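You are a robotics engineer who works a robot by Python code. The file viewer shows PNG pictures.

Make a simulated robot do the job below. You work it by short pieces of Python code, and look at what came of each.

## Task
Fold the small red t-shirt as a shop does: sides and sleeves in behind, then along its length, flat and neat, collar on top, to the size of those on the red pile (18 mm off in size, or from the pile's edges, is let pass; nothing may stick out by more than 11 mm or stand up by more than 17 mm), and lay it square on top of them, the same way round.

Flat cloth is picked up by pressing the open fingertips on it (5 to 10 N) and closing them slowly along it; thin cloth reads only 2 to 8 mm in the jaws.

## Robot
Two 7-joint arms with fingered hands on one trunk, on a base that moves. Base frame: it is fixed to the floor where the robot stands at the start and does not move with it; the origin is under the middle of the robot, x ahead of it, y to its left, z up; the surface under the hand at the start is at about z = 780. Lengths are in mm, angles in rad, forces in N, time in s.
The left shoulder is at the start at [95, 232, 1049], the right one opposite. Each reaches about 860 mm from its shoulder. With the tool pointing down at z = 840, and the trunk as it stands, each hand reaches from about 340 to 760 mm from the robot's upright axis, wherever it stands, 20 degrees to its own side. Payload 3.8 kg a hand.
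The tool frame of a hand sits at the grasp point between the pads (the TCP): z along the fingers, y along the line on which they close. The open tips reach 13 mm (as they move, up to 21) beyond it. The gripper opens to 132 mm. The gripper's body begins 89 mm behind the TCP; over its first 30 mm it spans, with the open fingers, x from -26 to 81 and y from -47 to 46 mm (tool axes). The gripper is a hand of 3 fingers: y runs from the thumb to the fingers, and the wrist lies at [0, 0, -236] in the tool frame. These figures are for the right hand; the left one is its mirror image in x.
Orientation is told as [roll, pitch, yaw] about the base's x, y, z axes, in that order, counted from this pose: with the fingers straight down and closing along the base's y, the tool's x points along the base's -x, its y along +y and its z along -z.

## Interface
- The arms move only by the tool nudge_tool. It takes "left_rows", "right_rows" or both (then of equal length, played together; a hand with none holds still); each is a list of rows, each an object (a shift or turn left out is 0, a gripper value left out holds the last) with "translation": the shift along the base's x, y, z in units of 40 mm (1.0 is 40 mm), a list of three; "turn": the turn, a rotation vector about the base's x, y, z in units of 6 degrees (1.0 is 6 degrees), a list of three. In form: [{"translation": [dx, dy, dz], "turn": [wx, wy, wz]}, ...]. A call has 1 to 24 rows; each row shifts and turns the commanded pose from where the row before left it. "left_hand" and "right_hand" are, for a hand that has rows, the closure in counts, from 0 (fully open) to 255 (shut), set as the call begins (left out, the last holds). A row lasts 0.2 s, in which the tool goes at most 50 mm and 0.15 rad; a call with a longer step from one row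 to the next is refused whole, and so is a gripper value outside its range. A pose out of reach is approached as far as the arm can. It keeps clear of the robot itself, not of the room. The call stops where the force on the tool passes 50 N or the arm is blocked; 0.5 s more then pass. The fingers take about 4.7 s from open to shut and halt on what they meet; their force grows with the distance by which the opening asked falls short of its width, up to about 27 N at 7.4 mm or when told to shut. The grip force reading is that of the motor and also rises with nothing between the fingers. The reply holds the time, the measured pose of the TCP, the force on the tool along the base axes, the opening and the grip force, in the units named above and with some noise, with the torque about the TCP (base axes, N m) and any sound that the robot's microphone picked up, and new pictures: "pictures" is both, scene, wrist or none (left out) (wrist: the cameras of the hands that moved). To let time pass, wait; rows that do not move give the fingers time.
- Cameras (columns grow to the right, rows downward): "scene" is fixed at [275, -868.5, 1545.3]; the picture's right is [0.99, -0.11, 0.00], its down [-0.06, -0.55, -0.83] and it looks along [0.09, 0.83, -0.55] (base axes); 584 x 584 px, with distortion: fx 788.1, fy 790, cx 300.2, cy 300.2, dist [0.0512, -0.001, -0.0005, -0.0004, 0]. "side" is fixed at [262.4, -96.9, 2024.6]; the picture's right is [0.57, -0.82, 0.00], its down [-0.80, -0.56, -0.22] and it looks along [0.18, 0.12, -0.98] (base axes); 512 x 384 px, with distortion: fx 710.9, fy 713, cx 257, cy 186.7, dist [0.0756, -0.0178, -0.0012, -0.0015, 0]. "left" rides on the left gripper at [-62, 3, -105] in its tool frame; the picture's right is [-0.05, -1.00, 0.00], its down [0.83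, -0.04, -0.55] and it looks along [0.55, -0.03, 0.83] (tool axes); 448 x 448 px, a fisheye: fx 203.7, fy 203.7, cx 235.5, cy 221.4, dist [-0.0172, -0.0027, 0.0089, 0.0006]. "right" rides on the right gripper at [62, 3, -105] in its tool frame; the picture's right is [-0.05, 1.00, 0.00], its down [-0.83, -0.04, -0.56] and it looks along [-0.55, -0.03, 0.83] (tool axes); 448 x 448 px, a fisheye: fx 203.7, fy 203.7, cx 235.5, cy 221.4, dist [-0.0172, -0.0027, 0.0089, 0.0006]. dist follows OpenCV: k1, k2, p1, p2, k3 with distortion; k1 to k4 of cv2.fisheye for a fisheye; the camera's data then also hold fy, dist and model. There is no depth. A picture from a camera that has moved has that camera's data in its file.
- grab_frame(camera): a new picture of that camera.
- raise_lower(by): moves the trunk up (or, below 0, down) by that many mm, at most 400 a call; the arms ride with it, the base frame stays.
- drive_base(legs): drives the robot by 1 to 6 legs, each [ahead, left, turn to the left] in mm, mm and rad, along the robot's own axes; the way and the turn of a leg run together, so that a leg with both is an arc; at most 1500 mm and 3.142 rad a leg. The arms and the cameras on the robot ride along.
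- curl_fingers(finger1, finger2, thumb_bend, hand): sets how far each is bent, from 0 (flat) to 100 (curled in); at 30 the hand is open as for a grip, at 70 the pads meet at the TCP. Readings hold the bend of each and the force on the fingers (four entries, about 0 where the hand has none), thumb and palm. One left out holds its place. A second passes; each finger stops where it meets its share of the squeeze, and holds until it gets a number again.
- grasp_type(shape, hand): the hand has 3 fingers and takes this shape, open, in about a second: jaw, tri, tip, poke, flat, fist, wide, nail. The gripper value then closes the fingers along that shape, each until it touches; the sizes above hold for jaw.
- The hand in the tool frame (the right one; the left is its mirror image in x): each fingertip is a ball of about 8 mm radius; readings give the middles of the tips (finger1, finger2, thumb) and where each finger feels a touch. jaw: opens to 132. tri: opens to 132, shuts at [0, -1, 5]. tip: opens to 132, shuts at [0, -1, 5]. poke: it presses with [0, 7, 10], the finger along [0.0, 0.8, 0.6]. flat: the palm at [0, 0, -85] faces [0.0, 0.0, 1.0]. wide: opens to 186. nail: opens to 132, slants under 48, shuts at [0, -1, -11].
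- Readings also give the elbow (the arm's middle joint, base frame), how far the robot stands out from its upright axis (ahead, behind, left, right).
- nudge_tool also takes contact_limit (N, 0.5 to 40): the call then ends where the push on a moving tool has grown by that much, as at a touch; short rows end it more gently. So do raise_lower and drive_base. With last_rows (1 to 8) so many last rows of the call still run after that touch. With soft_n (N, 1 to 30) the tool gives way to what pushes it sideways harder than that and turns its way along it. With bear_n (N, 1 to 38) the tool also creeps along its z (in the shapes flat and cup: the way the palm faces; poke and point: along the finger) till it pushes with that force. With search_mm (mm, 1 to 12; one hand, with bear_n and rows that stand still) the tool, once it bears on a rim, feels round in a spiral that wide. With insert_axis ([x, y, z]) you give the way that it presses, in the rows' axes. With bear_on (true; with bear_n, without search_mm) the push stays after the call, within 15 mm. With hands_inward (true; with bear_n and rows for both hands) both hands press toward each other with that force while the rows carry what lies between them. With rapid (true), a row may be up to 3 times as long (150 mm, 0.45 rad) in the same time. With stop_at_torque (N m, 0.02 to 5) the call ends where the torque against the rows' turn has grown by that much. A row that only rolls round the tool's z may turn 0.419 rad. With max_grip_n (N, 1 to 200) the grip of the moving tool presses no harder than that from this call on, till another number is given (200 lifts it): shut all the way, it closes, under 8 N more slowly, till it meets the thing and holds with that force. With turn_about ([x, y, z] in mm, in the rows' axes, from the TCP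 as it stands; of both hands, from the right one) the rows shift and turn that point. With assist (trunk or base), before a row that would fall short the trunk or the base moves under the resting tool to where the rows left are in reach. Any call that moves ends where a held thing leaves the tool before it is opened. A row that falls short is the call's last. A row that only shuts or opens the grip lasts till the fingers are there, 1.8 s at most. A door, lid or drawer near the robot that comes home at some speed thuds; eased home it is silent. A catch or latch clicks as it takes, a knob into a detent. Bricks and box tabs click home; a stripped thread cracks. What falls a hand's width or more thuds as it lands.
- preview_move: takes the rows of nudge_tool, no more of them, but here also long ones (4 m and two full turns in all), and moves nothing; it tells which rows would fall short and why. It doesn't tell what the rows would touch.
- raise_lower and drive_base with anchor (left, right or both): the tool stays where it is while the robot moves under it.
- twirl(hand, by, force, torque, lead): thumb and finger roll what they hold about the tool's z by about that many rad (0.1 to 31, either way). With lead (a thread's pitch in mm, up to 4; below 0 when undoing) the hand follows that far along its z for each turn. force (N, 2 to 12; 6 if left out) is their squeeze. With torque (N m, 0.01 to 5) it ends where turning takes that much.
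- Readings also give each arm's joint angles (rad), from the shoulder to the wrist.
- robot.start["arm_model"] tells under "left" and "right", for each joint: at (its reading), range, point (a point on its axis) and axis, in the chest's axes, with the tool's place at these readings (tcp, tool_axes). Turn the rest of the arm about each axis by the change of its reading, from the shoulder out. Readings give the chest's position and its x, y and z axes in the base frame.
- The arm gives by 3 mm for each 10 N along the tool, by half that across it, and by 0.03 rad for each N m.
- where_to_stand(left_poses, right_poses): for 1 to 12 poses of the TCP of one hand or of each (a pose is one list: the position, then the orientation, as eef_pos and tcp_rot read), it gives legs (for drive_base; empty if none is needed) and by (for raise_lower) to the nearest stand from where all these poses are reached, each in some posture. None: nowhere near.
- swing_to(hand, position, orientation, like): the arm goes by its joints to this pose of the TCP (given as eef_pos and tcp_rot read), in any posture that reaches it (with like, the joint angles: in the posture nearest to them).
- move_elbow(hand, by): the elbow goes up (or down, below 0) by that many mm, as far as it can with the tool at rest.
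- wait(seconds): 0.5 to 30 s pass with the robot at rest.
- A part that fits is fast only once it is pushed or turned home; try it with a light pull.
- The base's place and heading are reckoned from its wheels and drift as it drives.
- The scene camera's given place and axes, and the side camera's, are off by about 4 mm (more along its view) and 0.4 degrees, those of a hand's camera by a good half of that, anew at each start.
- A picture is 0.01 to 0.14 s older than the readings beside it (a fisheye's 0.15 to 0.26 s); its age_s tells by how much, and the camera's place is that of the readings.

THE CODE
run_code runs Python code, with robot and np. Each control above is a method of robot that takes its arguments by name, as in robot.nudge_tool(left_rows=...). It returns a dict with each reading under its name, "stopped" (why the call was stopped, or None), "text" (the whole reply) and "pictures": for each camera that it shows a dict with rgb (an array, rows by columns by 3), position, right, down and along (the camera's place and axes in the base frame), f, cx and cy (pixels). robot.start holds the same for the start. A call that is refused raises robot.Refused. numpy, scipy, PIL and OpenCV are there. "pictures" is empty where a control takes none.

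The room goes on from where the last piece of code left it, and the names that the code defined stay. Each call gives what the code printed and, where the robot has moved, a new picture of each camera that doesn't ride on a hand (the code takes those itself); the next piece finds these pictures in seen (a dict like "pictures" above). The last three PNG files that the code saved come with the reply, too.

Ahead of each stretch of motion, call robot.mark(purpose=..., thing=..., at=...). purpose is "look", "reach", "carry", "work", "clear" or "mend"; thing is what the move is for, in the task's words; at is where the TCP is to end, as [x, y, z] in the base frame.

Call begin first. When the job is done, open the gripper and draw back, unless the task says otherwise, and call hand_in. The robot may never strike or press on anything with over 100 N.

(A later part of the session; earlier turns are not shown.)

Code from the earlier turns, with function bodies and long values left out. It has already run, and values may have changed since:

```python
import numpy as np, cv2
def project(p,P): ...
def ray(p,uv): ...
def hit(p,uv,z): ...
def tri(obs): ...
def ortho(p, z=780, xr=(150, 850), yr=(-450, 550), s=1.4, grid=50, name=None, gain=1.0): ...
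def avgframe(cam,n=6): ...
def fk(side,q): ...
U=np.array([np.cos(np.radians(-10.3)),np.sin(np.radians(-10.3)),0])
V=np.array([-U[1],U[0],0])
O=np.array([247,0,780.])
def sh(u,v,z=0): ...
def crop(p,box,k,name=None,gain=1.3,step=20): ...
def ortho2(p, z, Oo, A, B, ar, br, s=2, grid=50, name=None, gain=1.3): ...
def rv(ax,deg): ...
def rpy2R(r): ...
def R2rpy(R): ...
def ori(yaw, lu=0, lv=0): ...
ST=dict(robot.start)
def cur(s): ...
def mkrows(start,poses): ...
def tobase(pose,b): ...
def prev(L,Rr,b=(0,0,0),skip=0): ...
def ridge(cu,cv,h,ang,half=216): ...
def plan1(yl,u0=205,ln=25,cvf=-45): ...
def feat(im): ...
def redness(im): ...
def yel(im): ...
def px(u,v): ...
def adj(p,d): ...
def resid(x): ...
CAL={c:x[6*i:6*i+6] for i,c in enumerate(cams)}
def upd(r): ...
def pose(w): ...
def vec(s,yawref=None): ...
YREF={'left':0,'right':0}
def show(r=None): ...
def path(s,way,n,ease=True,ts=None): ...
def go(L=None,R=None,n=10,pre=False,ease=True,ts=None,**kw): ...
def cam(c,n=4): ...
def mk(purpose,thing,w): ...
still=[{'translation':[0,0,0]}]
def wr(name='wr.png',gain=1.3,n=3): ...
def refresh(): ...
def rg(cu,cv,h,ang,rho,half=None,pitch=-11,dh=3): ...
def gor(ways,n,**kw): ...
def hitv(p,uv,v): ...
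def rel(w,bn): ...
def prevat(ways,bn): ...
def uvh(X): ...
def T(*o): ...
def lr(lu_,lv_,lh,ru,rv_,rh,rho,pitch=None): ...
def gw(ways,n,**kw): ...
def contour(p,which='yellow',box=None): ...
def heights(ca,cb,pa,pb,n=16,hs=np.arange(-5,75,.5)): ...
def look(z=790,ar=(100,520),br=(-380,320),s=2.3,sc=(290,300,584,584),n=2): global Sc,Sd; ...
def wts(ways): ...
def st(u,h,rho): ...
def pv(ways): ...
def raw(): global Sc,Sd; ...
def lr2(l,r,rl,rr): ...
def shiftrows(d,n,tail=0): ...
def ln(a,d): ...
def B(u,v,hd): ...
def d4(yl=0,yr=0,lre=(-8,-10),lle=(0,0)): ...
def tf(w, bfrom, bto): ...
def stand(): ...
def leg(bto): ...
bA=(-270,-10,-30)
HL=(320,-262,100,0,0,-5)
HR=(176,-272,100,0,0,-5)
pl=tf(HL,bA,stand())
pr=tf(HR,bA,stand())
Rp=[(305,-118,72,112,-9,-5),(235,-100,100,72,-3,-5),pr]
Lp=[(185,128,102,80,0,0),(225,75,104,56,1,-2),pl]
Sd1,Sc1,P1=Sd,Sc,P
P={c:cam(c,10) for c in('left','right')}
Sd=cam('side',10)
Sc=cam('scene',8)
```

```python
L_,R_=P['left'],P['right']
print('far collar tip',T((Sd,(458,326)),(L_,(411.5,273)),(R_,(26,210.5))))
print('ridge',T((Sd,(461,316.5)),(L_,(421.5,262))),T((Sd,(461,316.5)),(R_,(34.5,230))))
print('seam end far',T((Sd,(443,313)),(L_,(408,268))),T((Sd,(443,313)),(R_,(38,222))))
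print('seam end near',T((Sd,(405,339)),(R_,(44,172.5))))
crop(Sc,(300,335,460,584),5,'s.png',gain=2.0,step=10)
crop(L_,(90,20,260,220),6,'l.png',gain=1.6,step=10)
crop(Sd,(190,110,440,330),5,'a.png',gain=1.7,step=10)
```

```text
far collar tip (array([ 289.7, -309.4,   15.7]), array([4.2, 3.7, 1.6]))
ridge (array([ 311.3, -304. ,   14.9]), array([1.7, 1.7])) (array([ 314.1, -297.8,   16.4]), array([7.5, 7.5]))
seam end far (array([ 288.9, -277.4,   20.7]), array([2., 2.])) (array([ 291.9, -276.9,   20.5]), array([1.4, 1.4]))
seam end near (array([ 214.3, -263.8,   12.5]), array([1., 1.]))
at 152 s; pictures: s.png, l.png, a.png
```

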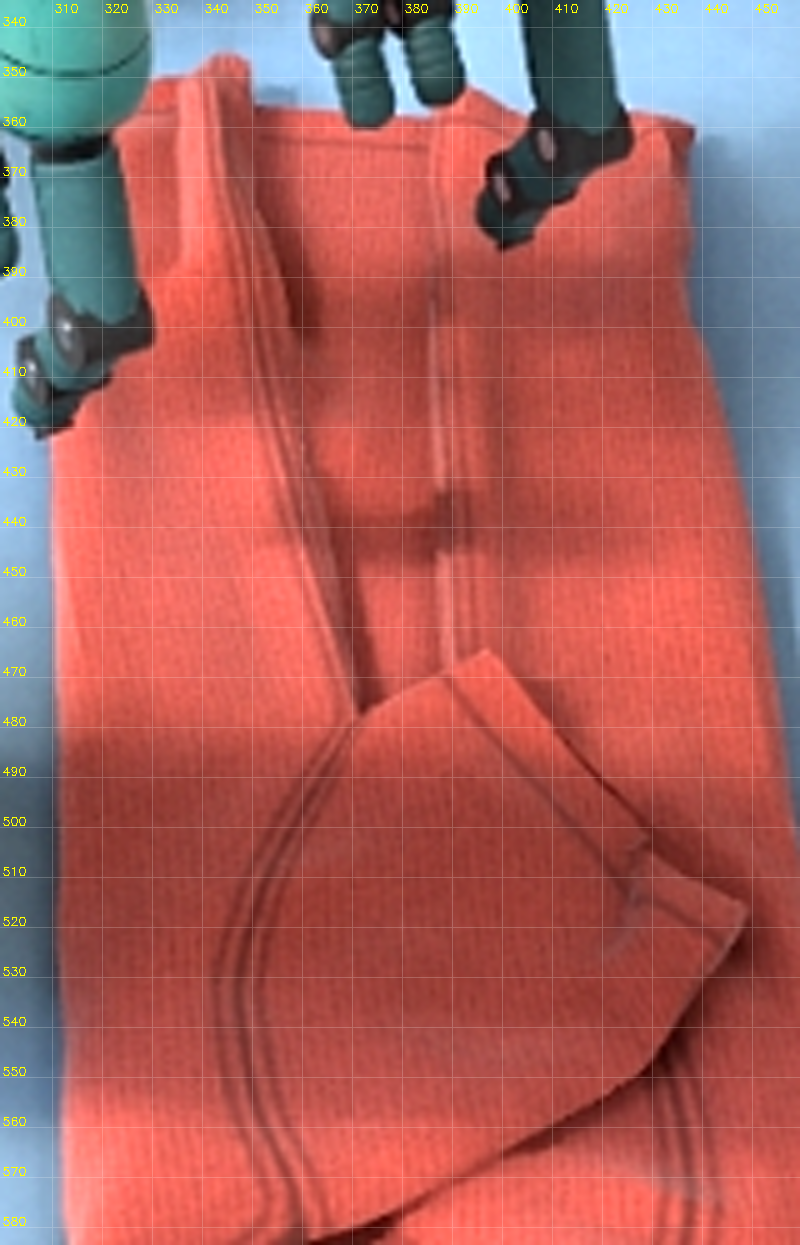

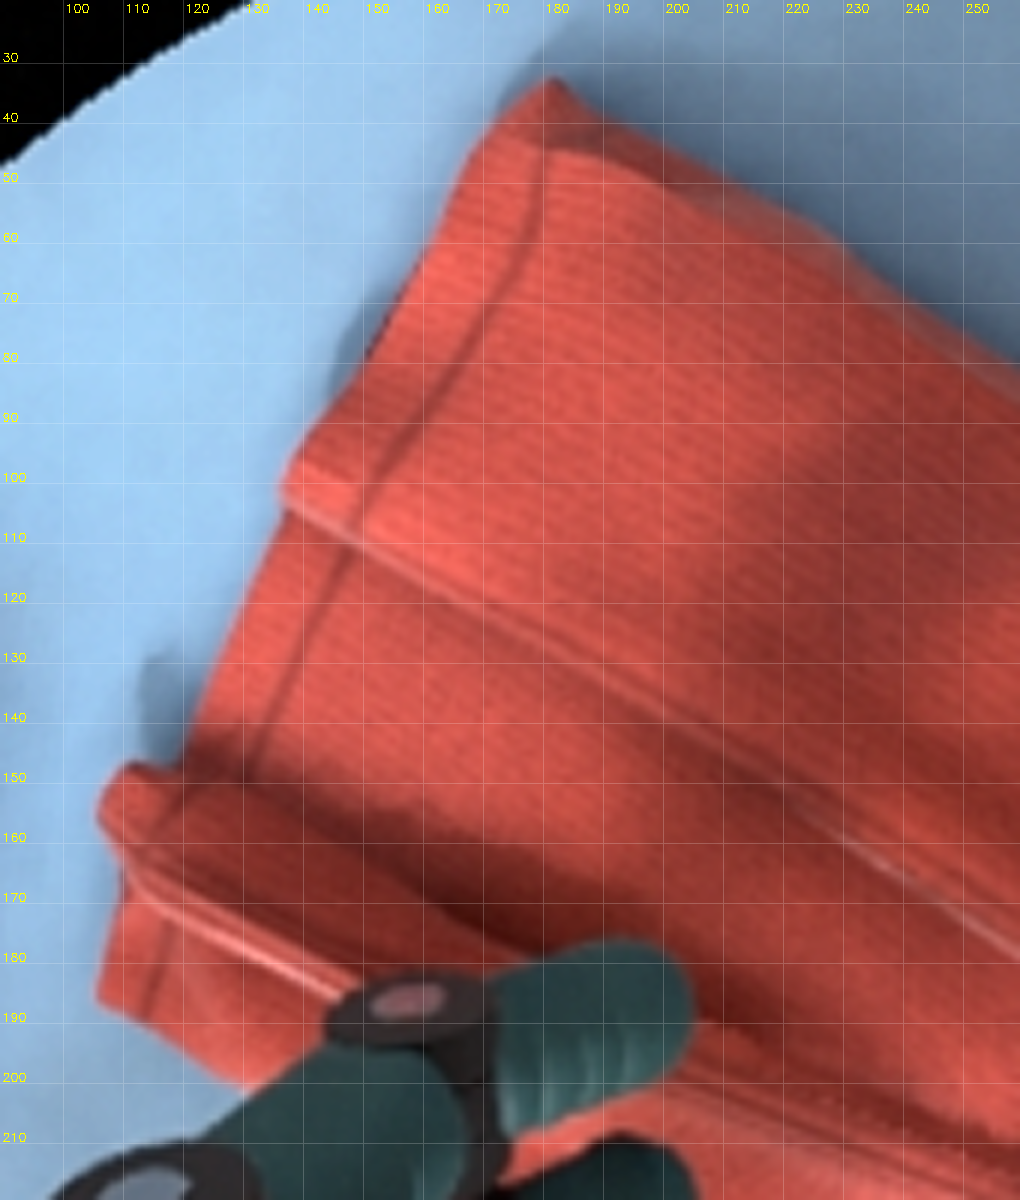

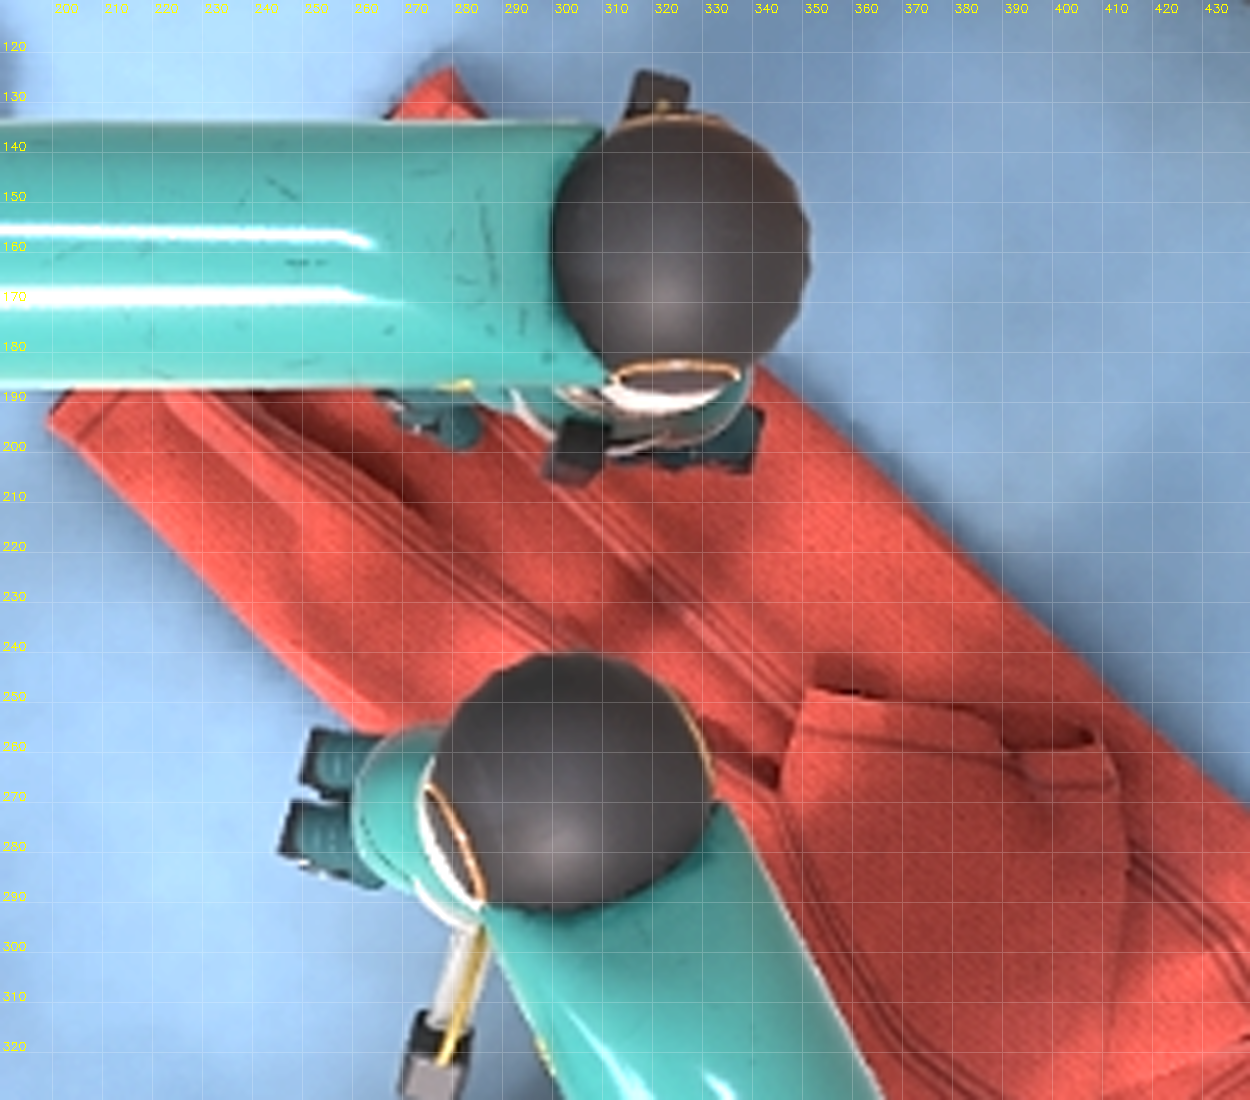

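```python
print('2nd flap hem top',T((Sc,(344,345.7)),(L_,(106,153))),T((Sc,(349,347)),(L_,(112,146.5))))
print('2nd flap ridge',T((Sc,(336,350.5)),(L_,(112,166))))
print('1st flap hem top',T((Sc,(391,352)),(L_,(137,98))))
print('far hem corner',T((Sc,(438,358.5)),(L_,(181.5,32.5)),(Sd,(279.5,123))))
print('near hem corner',T((L_,(105.5,186)),(Sd,(199,194))))
print('cuff low corner',T((Sc,(397,464.5)),(Sd,(351.5,247))))
print('cuff tip',T((Sc,(448.5,516)),(Sd,(408.5,258))))
print('cuff bump',T((Sc,(428,505)),(Sd,(392,260))))
print('armpit2',T((Sc,(371.5,477)),(Sd,(345.5,267))))
```

```text
2nd flap hem top (array([185.8, 171. ,  20.6]), array([1.6, 1.6])) (array([194.6, 167.6,  19.3]), array([0., 0.]))
2nd flap ridge (array([173.6, 158.9,  19.1]), array([1.3, 1.3]))
1st flap hem top (array([258.9, 156.2,  23. ]), array([2.1, 2.1]))
far hem corner (array([333.4, 154.2,  14.4]), array([1. , 0.8, 0.3]))
near hem corner (array([139.5, 162.1,  17.3]), array([1., 1.]))
cuff low corner (array([260.8, -92.8,  25.6]), array([0.3, 0.3]))
cuff tip (array([ 318.3, -174.2,   24.9]), array([1.2, 1.2]))
cuff bump (array([ 295.6, -156.9,   23.1]), array([0.7, 0.7]))
armpit2 (array([ 228.9, -109.4,   17.8]), array([1.3, 1.3]))
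at 152 s; pictures: none, as the robot has not moved
```

```python
names=[k for k,v in globals().items() if isinstance(v,dict) and 'rgb' in v]
print(names)
p0=adj(robot.start['pictures']['side'],CAL['side'])
ortho2(p0,812,O,U,V,(-40,240),(190,490),s=4,name='a.png',gain=1.6)
ortho2(Sd,812,O,U,V,(-40,240),(190,490),s=4,name='s.png',gain=1.6)
```

```text
['Sd', 'Sc', 'Wl', 'Wr', 'Sd1', 'Sc1', 'L_', 'R_']
at 152 s; pictures: a.png, s.png
```

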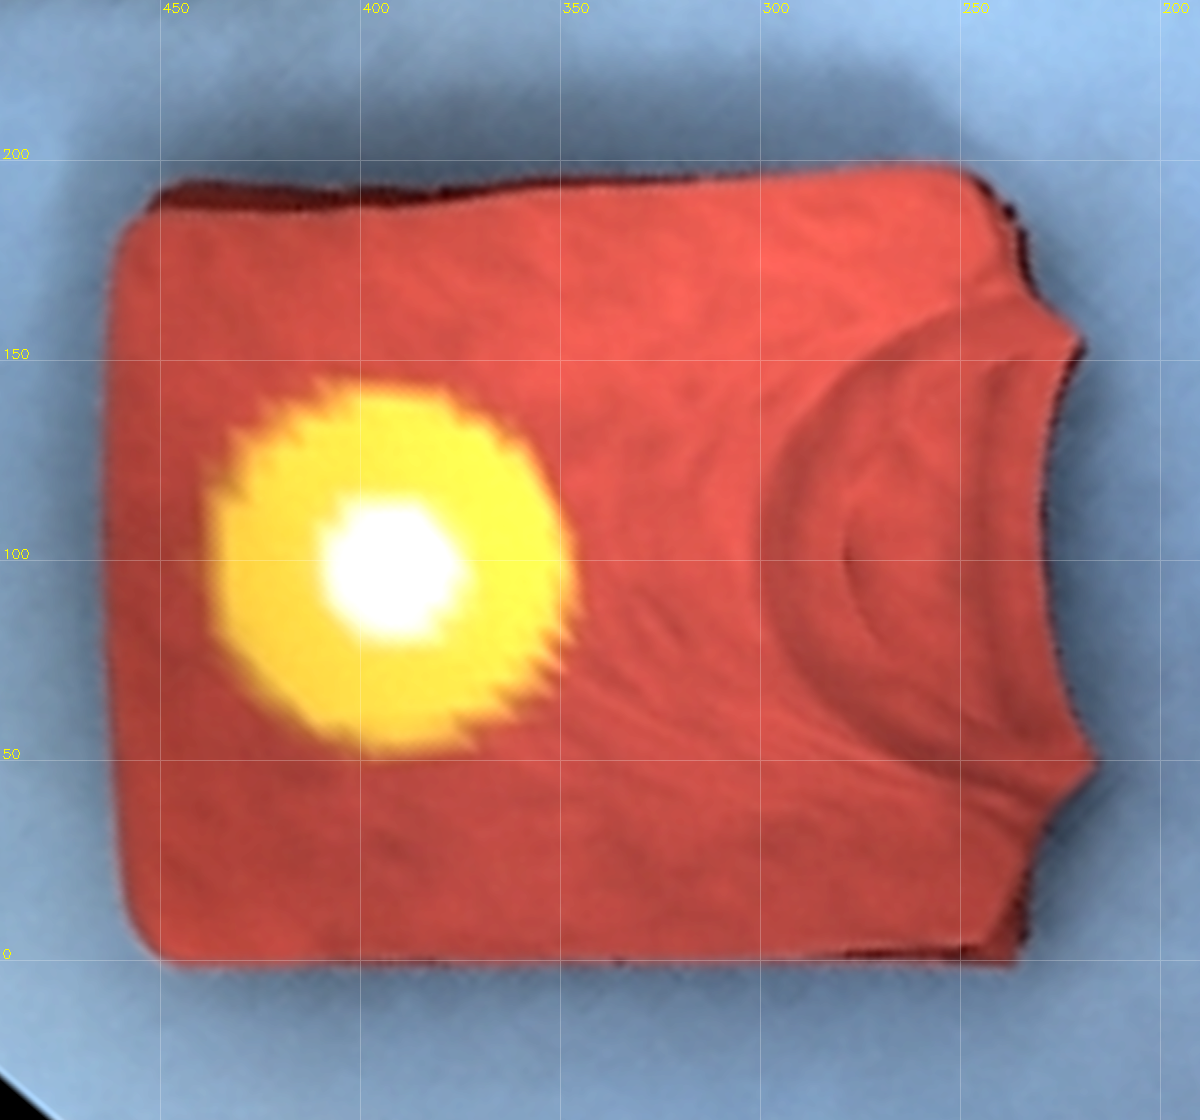

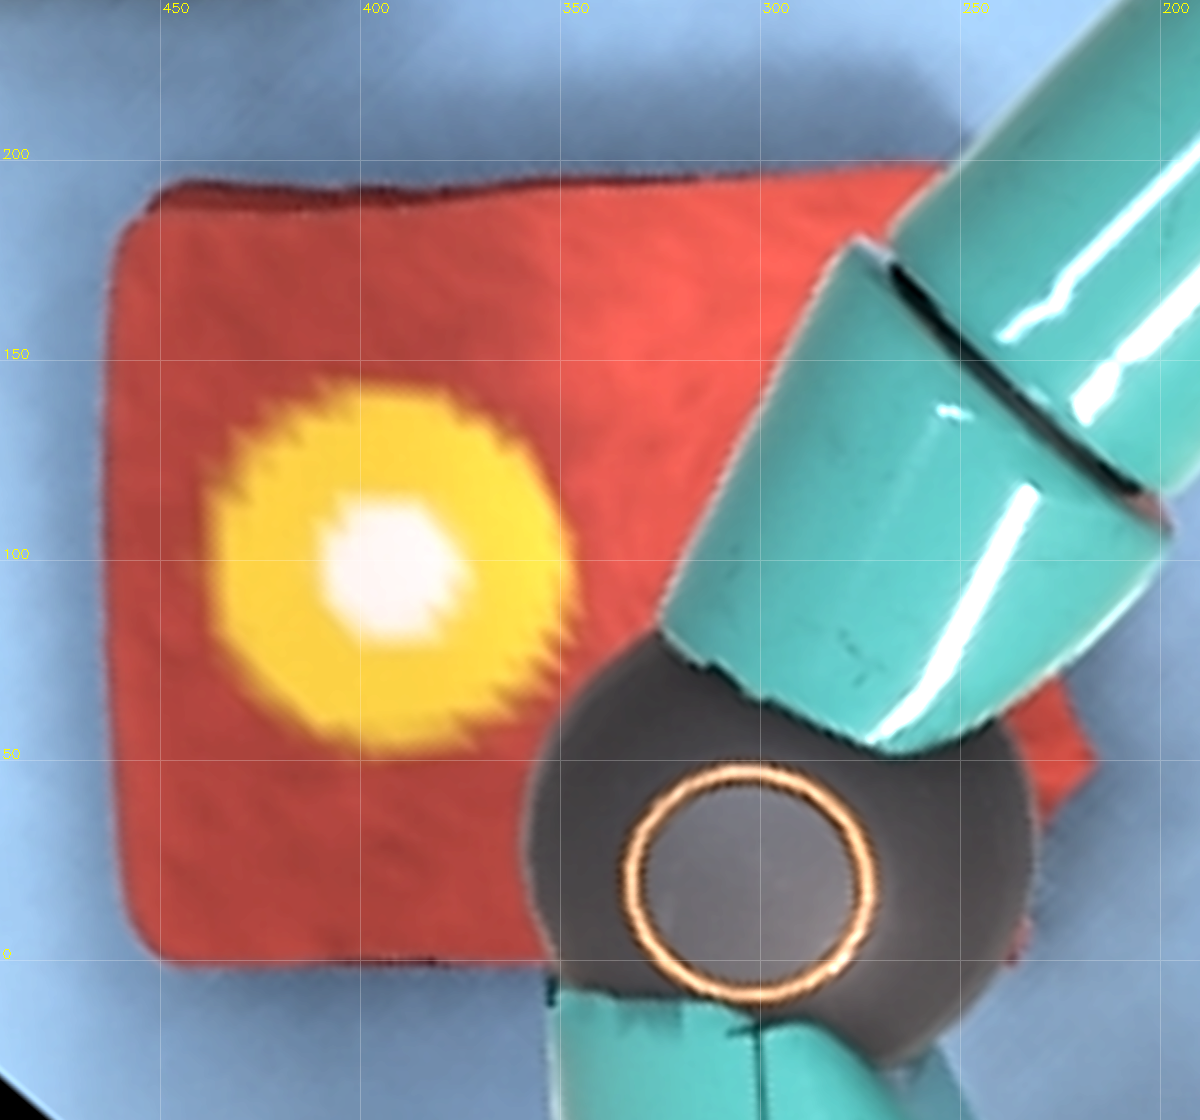

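```python
mk('reach','small red t-shirt: both shoulders',HR)
r=upd(robot.drive_base(legs=[leg(bA)]))
YREF['left']=0;YREF['right']=0
show(r);print(stand(),ST['stands out'])
look(z=792,ar=(100,400),br=(-400,260),s=2.3,sc=(200,250,560,584),n=2);P=wr()
```

```text
t 154.0 stopped None []
left [ 323.7 -253.9  100.6    0.6   -0.2   -5. ] F(u,v,z) [-0.   0.2  0.2] w 39.5 g 0.0 ff [0.0, 0.1, 0.1, 0.0, 0.1, 0.0] tips [[-11.1, 26.9, 5.0], [12.2, 26.9, 5.1], [-0.2, -28.2, 3.7]]
right [ 179.5 -266.6   99.9    0.7   -0.1   -5.3] F(u,v,z) [ 0.5 -0.1  0.3] w 38.8 g 0.0 ff [0.0, 0.0, 0.1, 0.0, 0.0, 0.0] tips [[12.2, 26.7, 4.4], [-12.0, 27.6, 5.7], [-0.4, -27.4, 3.5]]
(np.float64(-264.4), np.float64(-7.6), np.float64(-29.119496305000634)) [720.0, 280.0, 320.0, 360.0]
at 154 s; pictures: scene, side, a.png, s.png, wr.png
```

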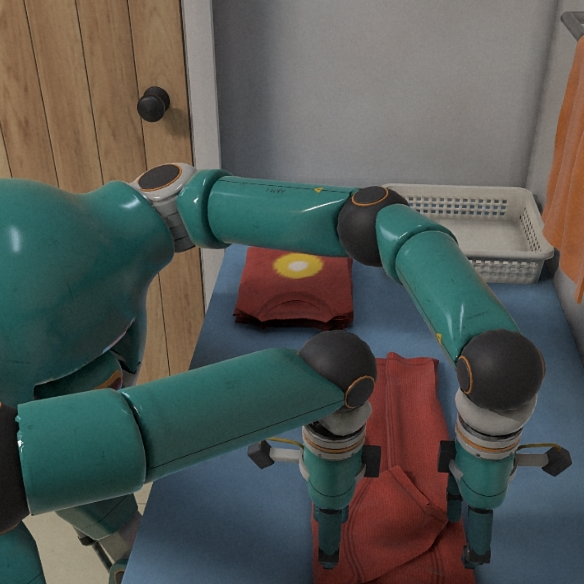

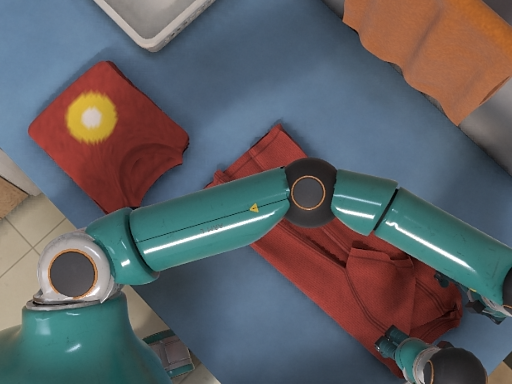

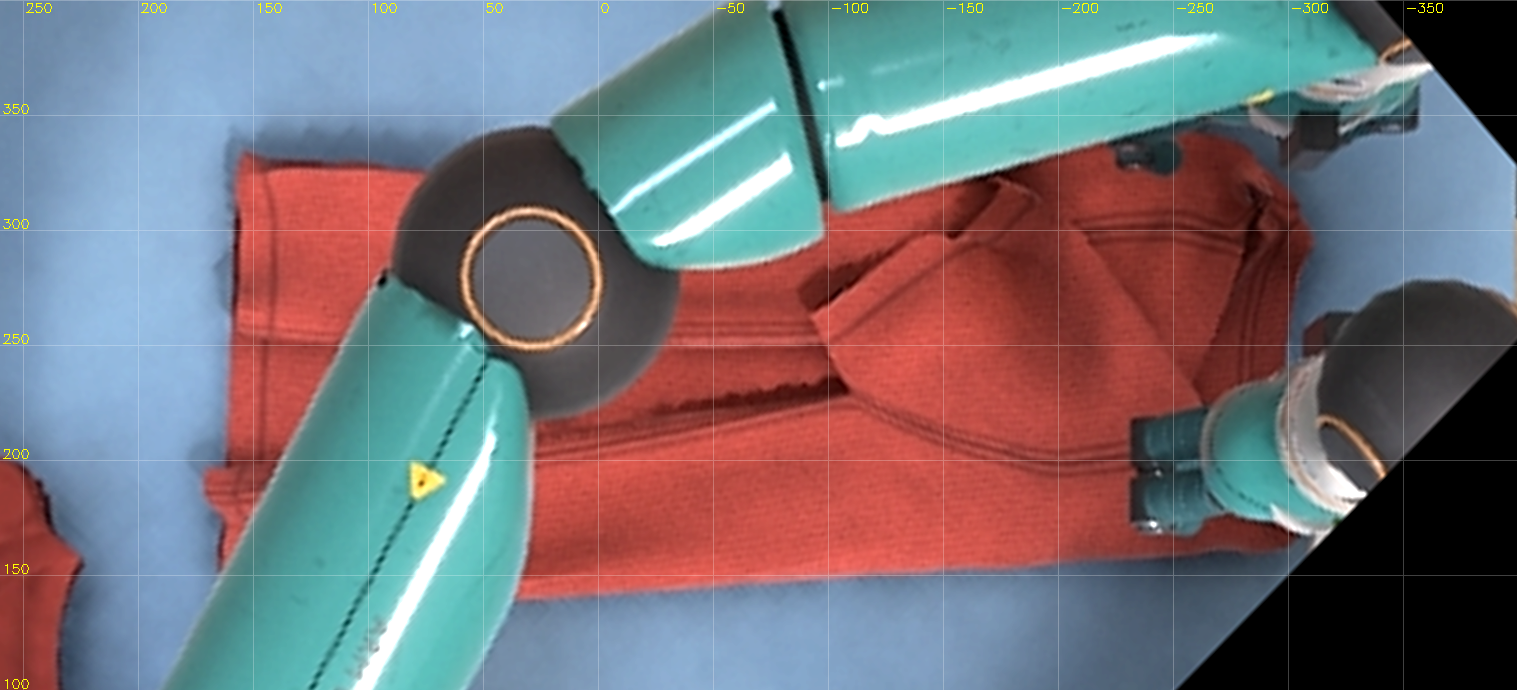

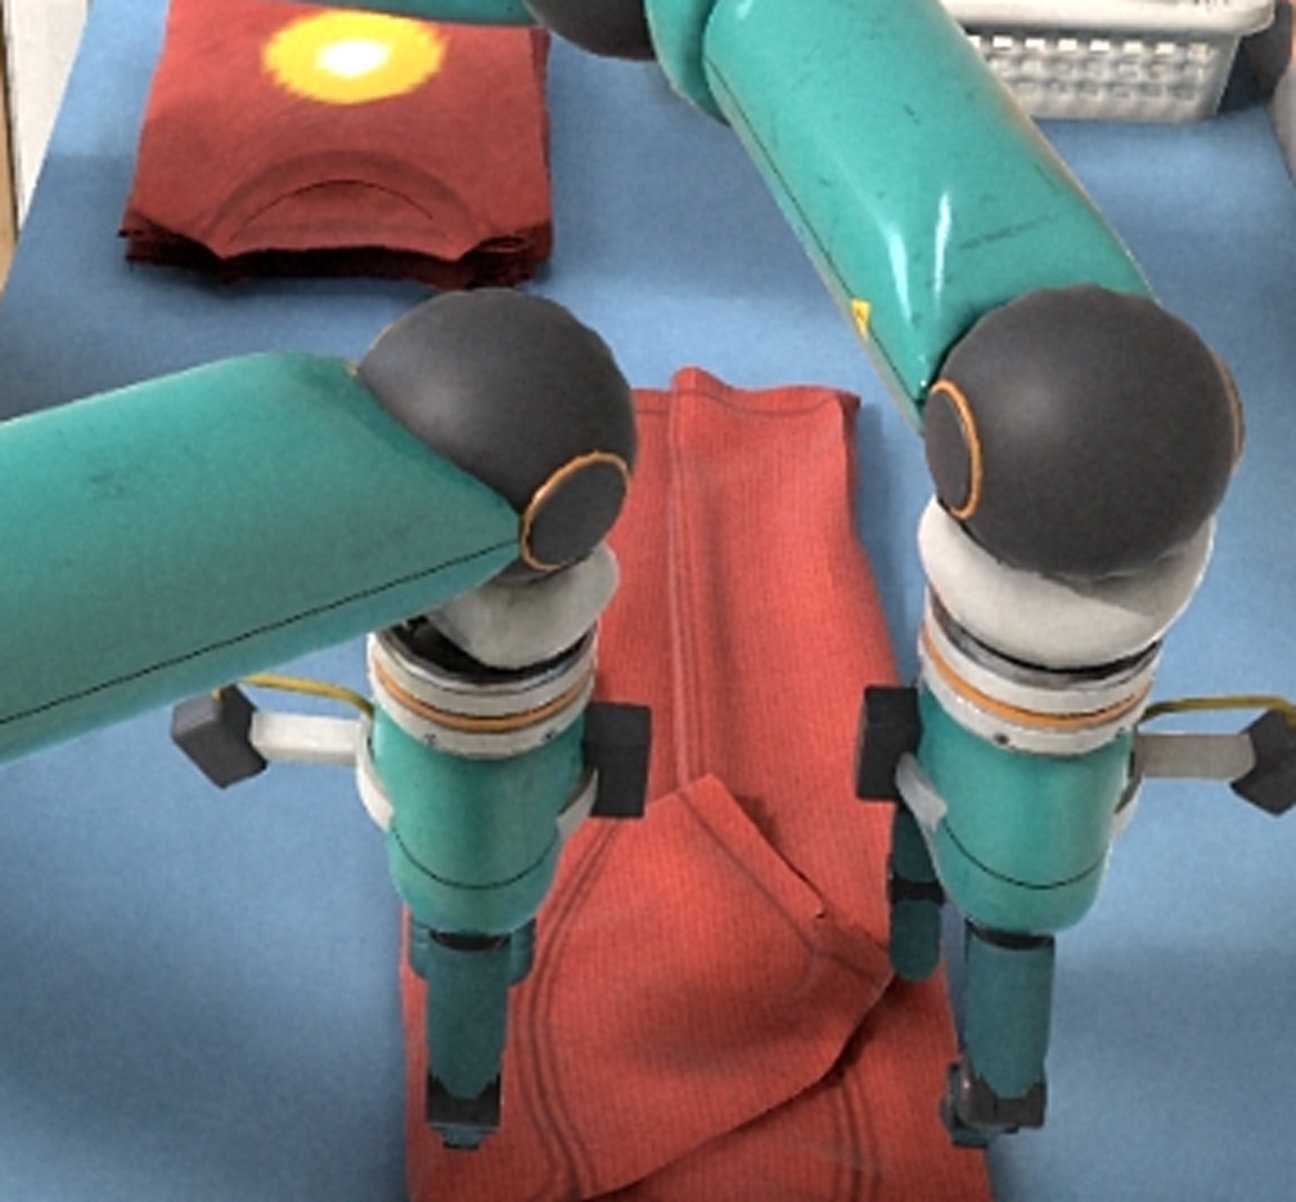

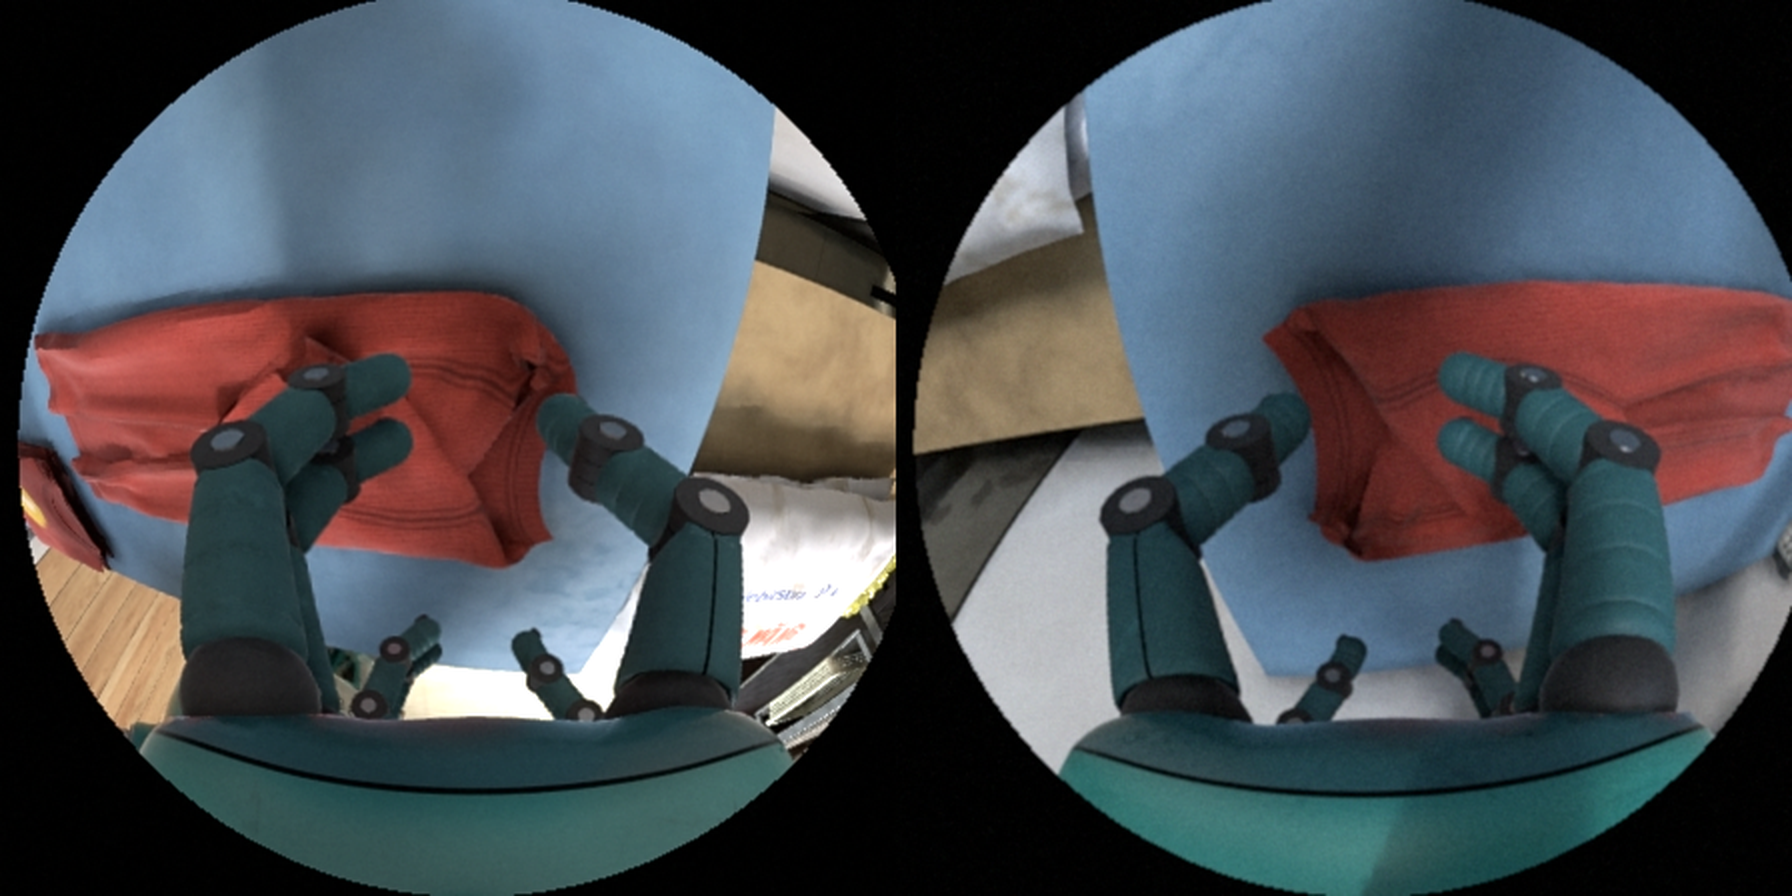

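```python
P={c:cam(c,6) for c in('left','right')}
ortho2(P['left'],792,O,U,V,(120,380),(-350,-60),s=3.6,name='l.png',gain=1.6)
ortho2(P['right'],792,O,U,V,(120,380),(-350,-60),s=3.6,name='s.png',gain=2.0)
ortho2(Sd1,792,O,U,V,(120,380),(-350,-60),s=3.6,name='a.png',gain=1.6)
```

```text
at 154 s; pictures: l.png, s.png, a.png
```

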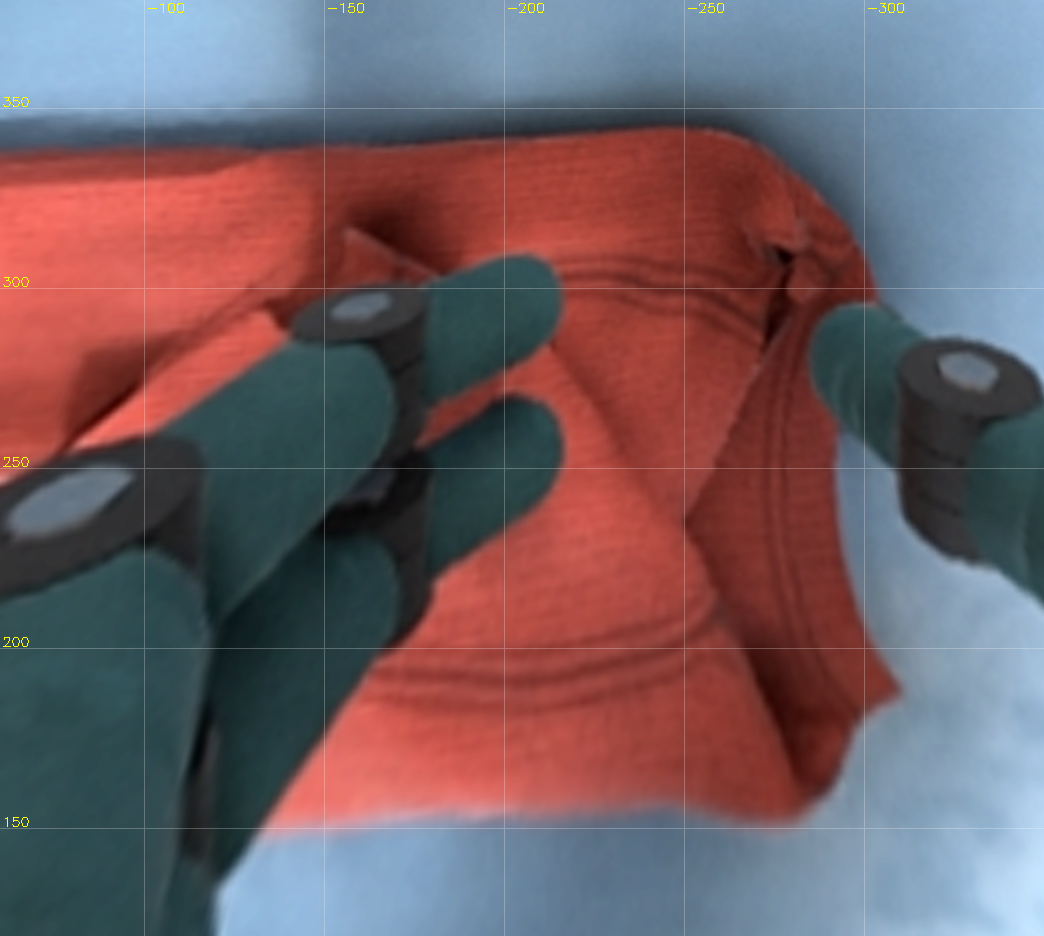

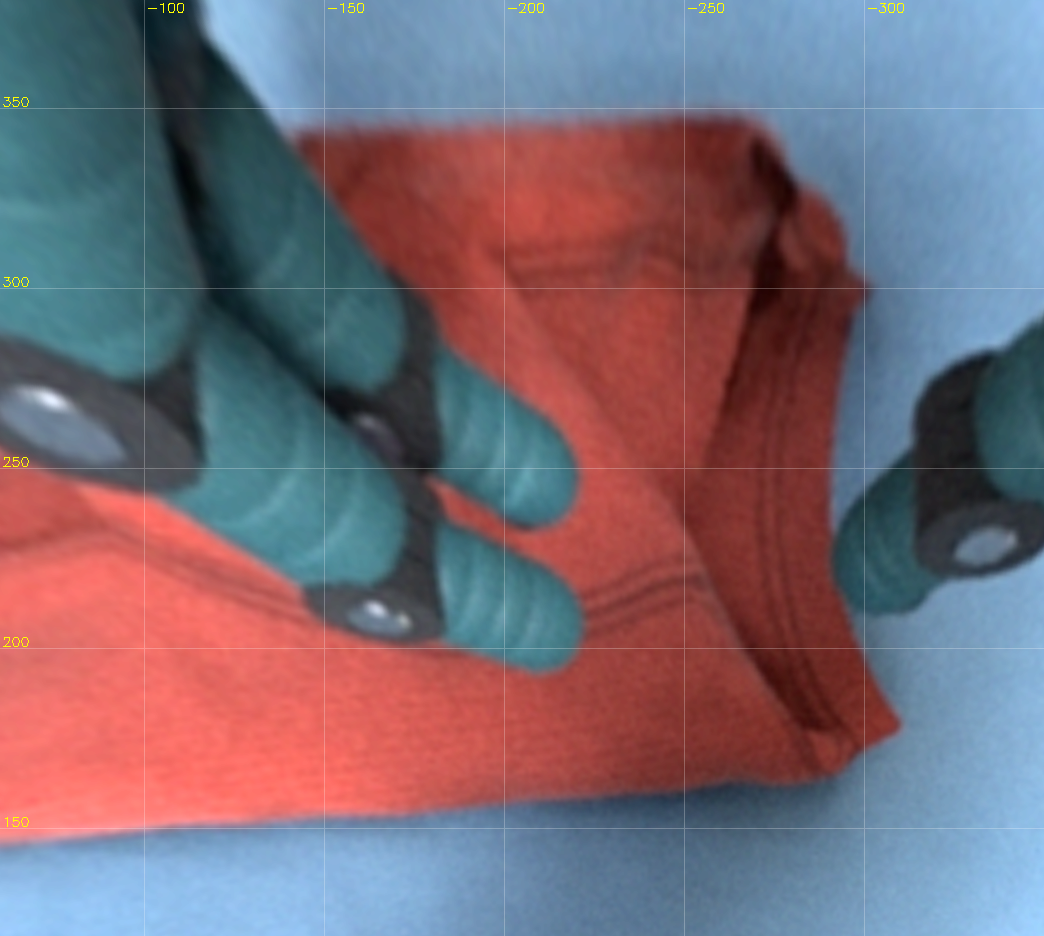

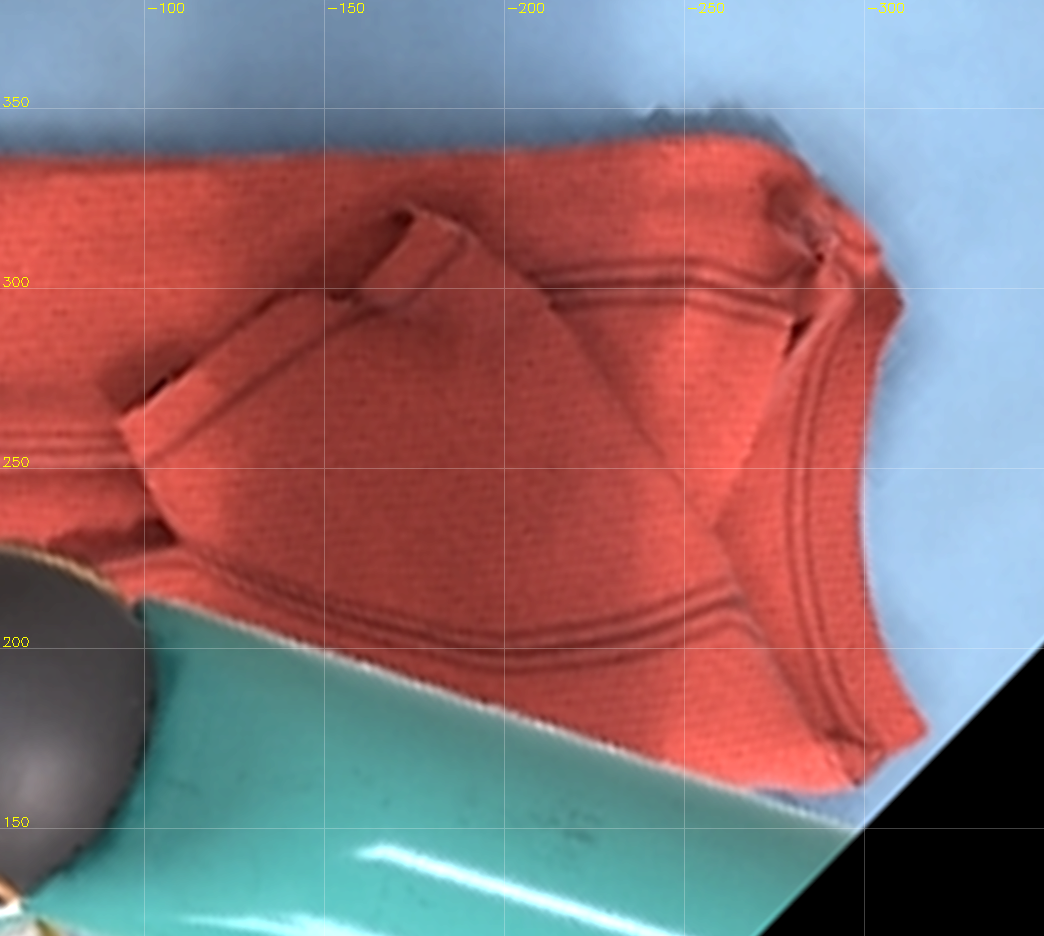

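```python
Lw=(322,-238,25,0,0,0);Rw=(198,-224,28,0,0,0)
mk('work','small red t-shirt: ease the near shoulder fold out to width',(177,-226,25))
r=go([Lw],[Rw],7)
r=upd(robot.nudge_tool(left_rows=still*3,bear_n=7,bear_on=True));show(r)
r=upd(robot.nudge_tool(right_rows=still*3+shiftrows(-U*21-V*2,7),bear_n=2));show(r)
P={c:cam(c,4) for c in('left','right')}
ortho2(P['left'],790,O,U,V,(120,380),(-350,-60),s=3.6,name='l.png',gain=1.6)
ortho2(P['right'],790,O,U,V,(120,380),(-350,-60),s=3.6,name='s.png',gain=2.0)
look(z=790,ar=(100,400),br=(-400,260),s=2.3,sc=None,n=2)
```

```text
t 155.9 stopped None []
left [ 322.5 -237.8   24.8    0.1    0.2   -0.1] F(u,v,z) [ 0.2 -0.2  0.7] w 39.5 g 0.1 ff [0.0, 0.0, 0.0, 0.1, 0.0, 0.0] tips [[-11.1, 26.9, 5.0], [12.2, 26.9, 5.1], [-0.2, -28.2, 3.7]]
right [ 198.5 -224.7   27.9    0.2   -0.1   -0. ] F(u,v,z) [ 0.5 -0.3  0.4] w 38.8 g 0.1 ff [0.0, 0.0, 0.1, 0.0, 0.0, 0.0] tips [[12.2, 26.7, 4.4], [-12.0, 27.6, 5.7], [-0.4, -27.4, 3.5]]
t 156.7 stopped None []
left [ 322.  -238.5   21.1    0.1    0.2    0.1] F(u,v,z) [0.2 0.2 5.5] w 37.8 g 0.0 ff [0.0, 0.0, 0.0, 0.0, 0.0, 0.0] tips [[-11.1, 26.9, 5.0], [12.2, 26.9, 5.1], [-0.2, -28.2, 3.7]]
right [ 198.2 -224.4   28.     0.2   -0.1   -0. ] F(u,v,z) [ 0.5 -0.3  0.3] w 38.8 g 0.0 ff [0.0, 0.1, 0.1, 0.0, 0.0, 0.0] tips [[12.2, 26.7, 4.4], [-12.0, 27.6, 5.7], [-0.4, -27.4, 3.5]]
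t 159.4 stopped None []
left [ 322.3 -239.1   20.1    0.1    0.2    0.2] F(u,v,z) [-1.   0.8  7.5] w 38.5 g 0.0 ff [0.1, 0.0, 0.0, 0.0, 0.0, 0.1] tips [[-11.4, 26.2, 5.7], [11.5, 28.2, 5.1], [-0.2, -28.2, 3.7]]
right [ 177.3 -226.    24.4    0.1   -0.2   -0. ] F(u,v,z) [ 1.9 -0.2  1. ] w 38.1 g 0.0 ff [0.0, 0.0, 0.0, 0.0, 0.1, 0.1] tips [[12.2, 26.7, 4.4], [-12.3, 26.9, 5.0], [-0.4, -27.4, 3.5]]
at 159 s; pictures: scene, side, l.png, s.png, a.png
```

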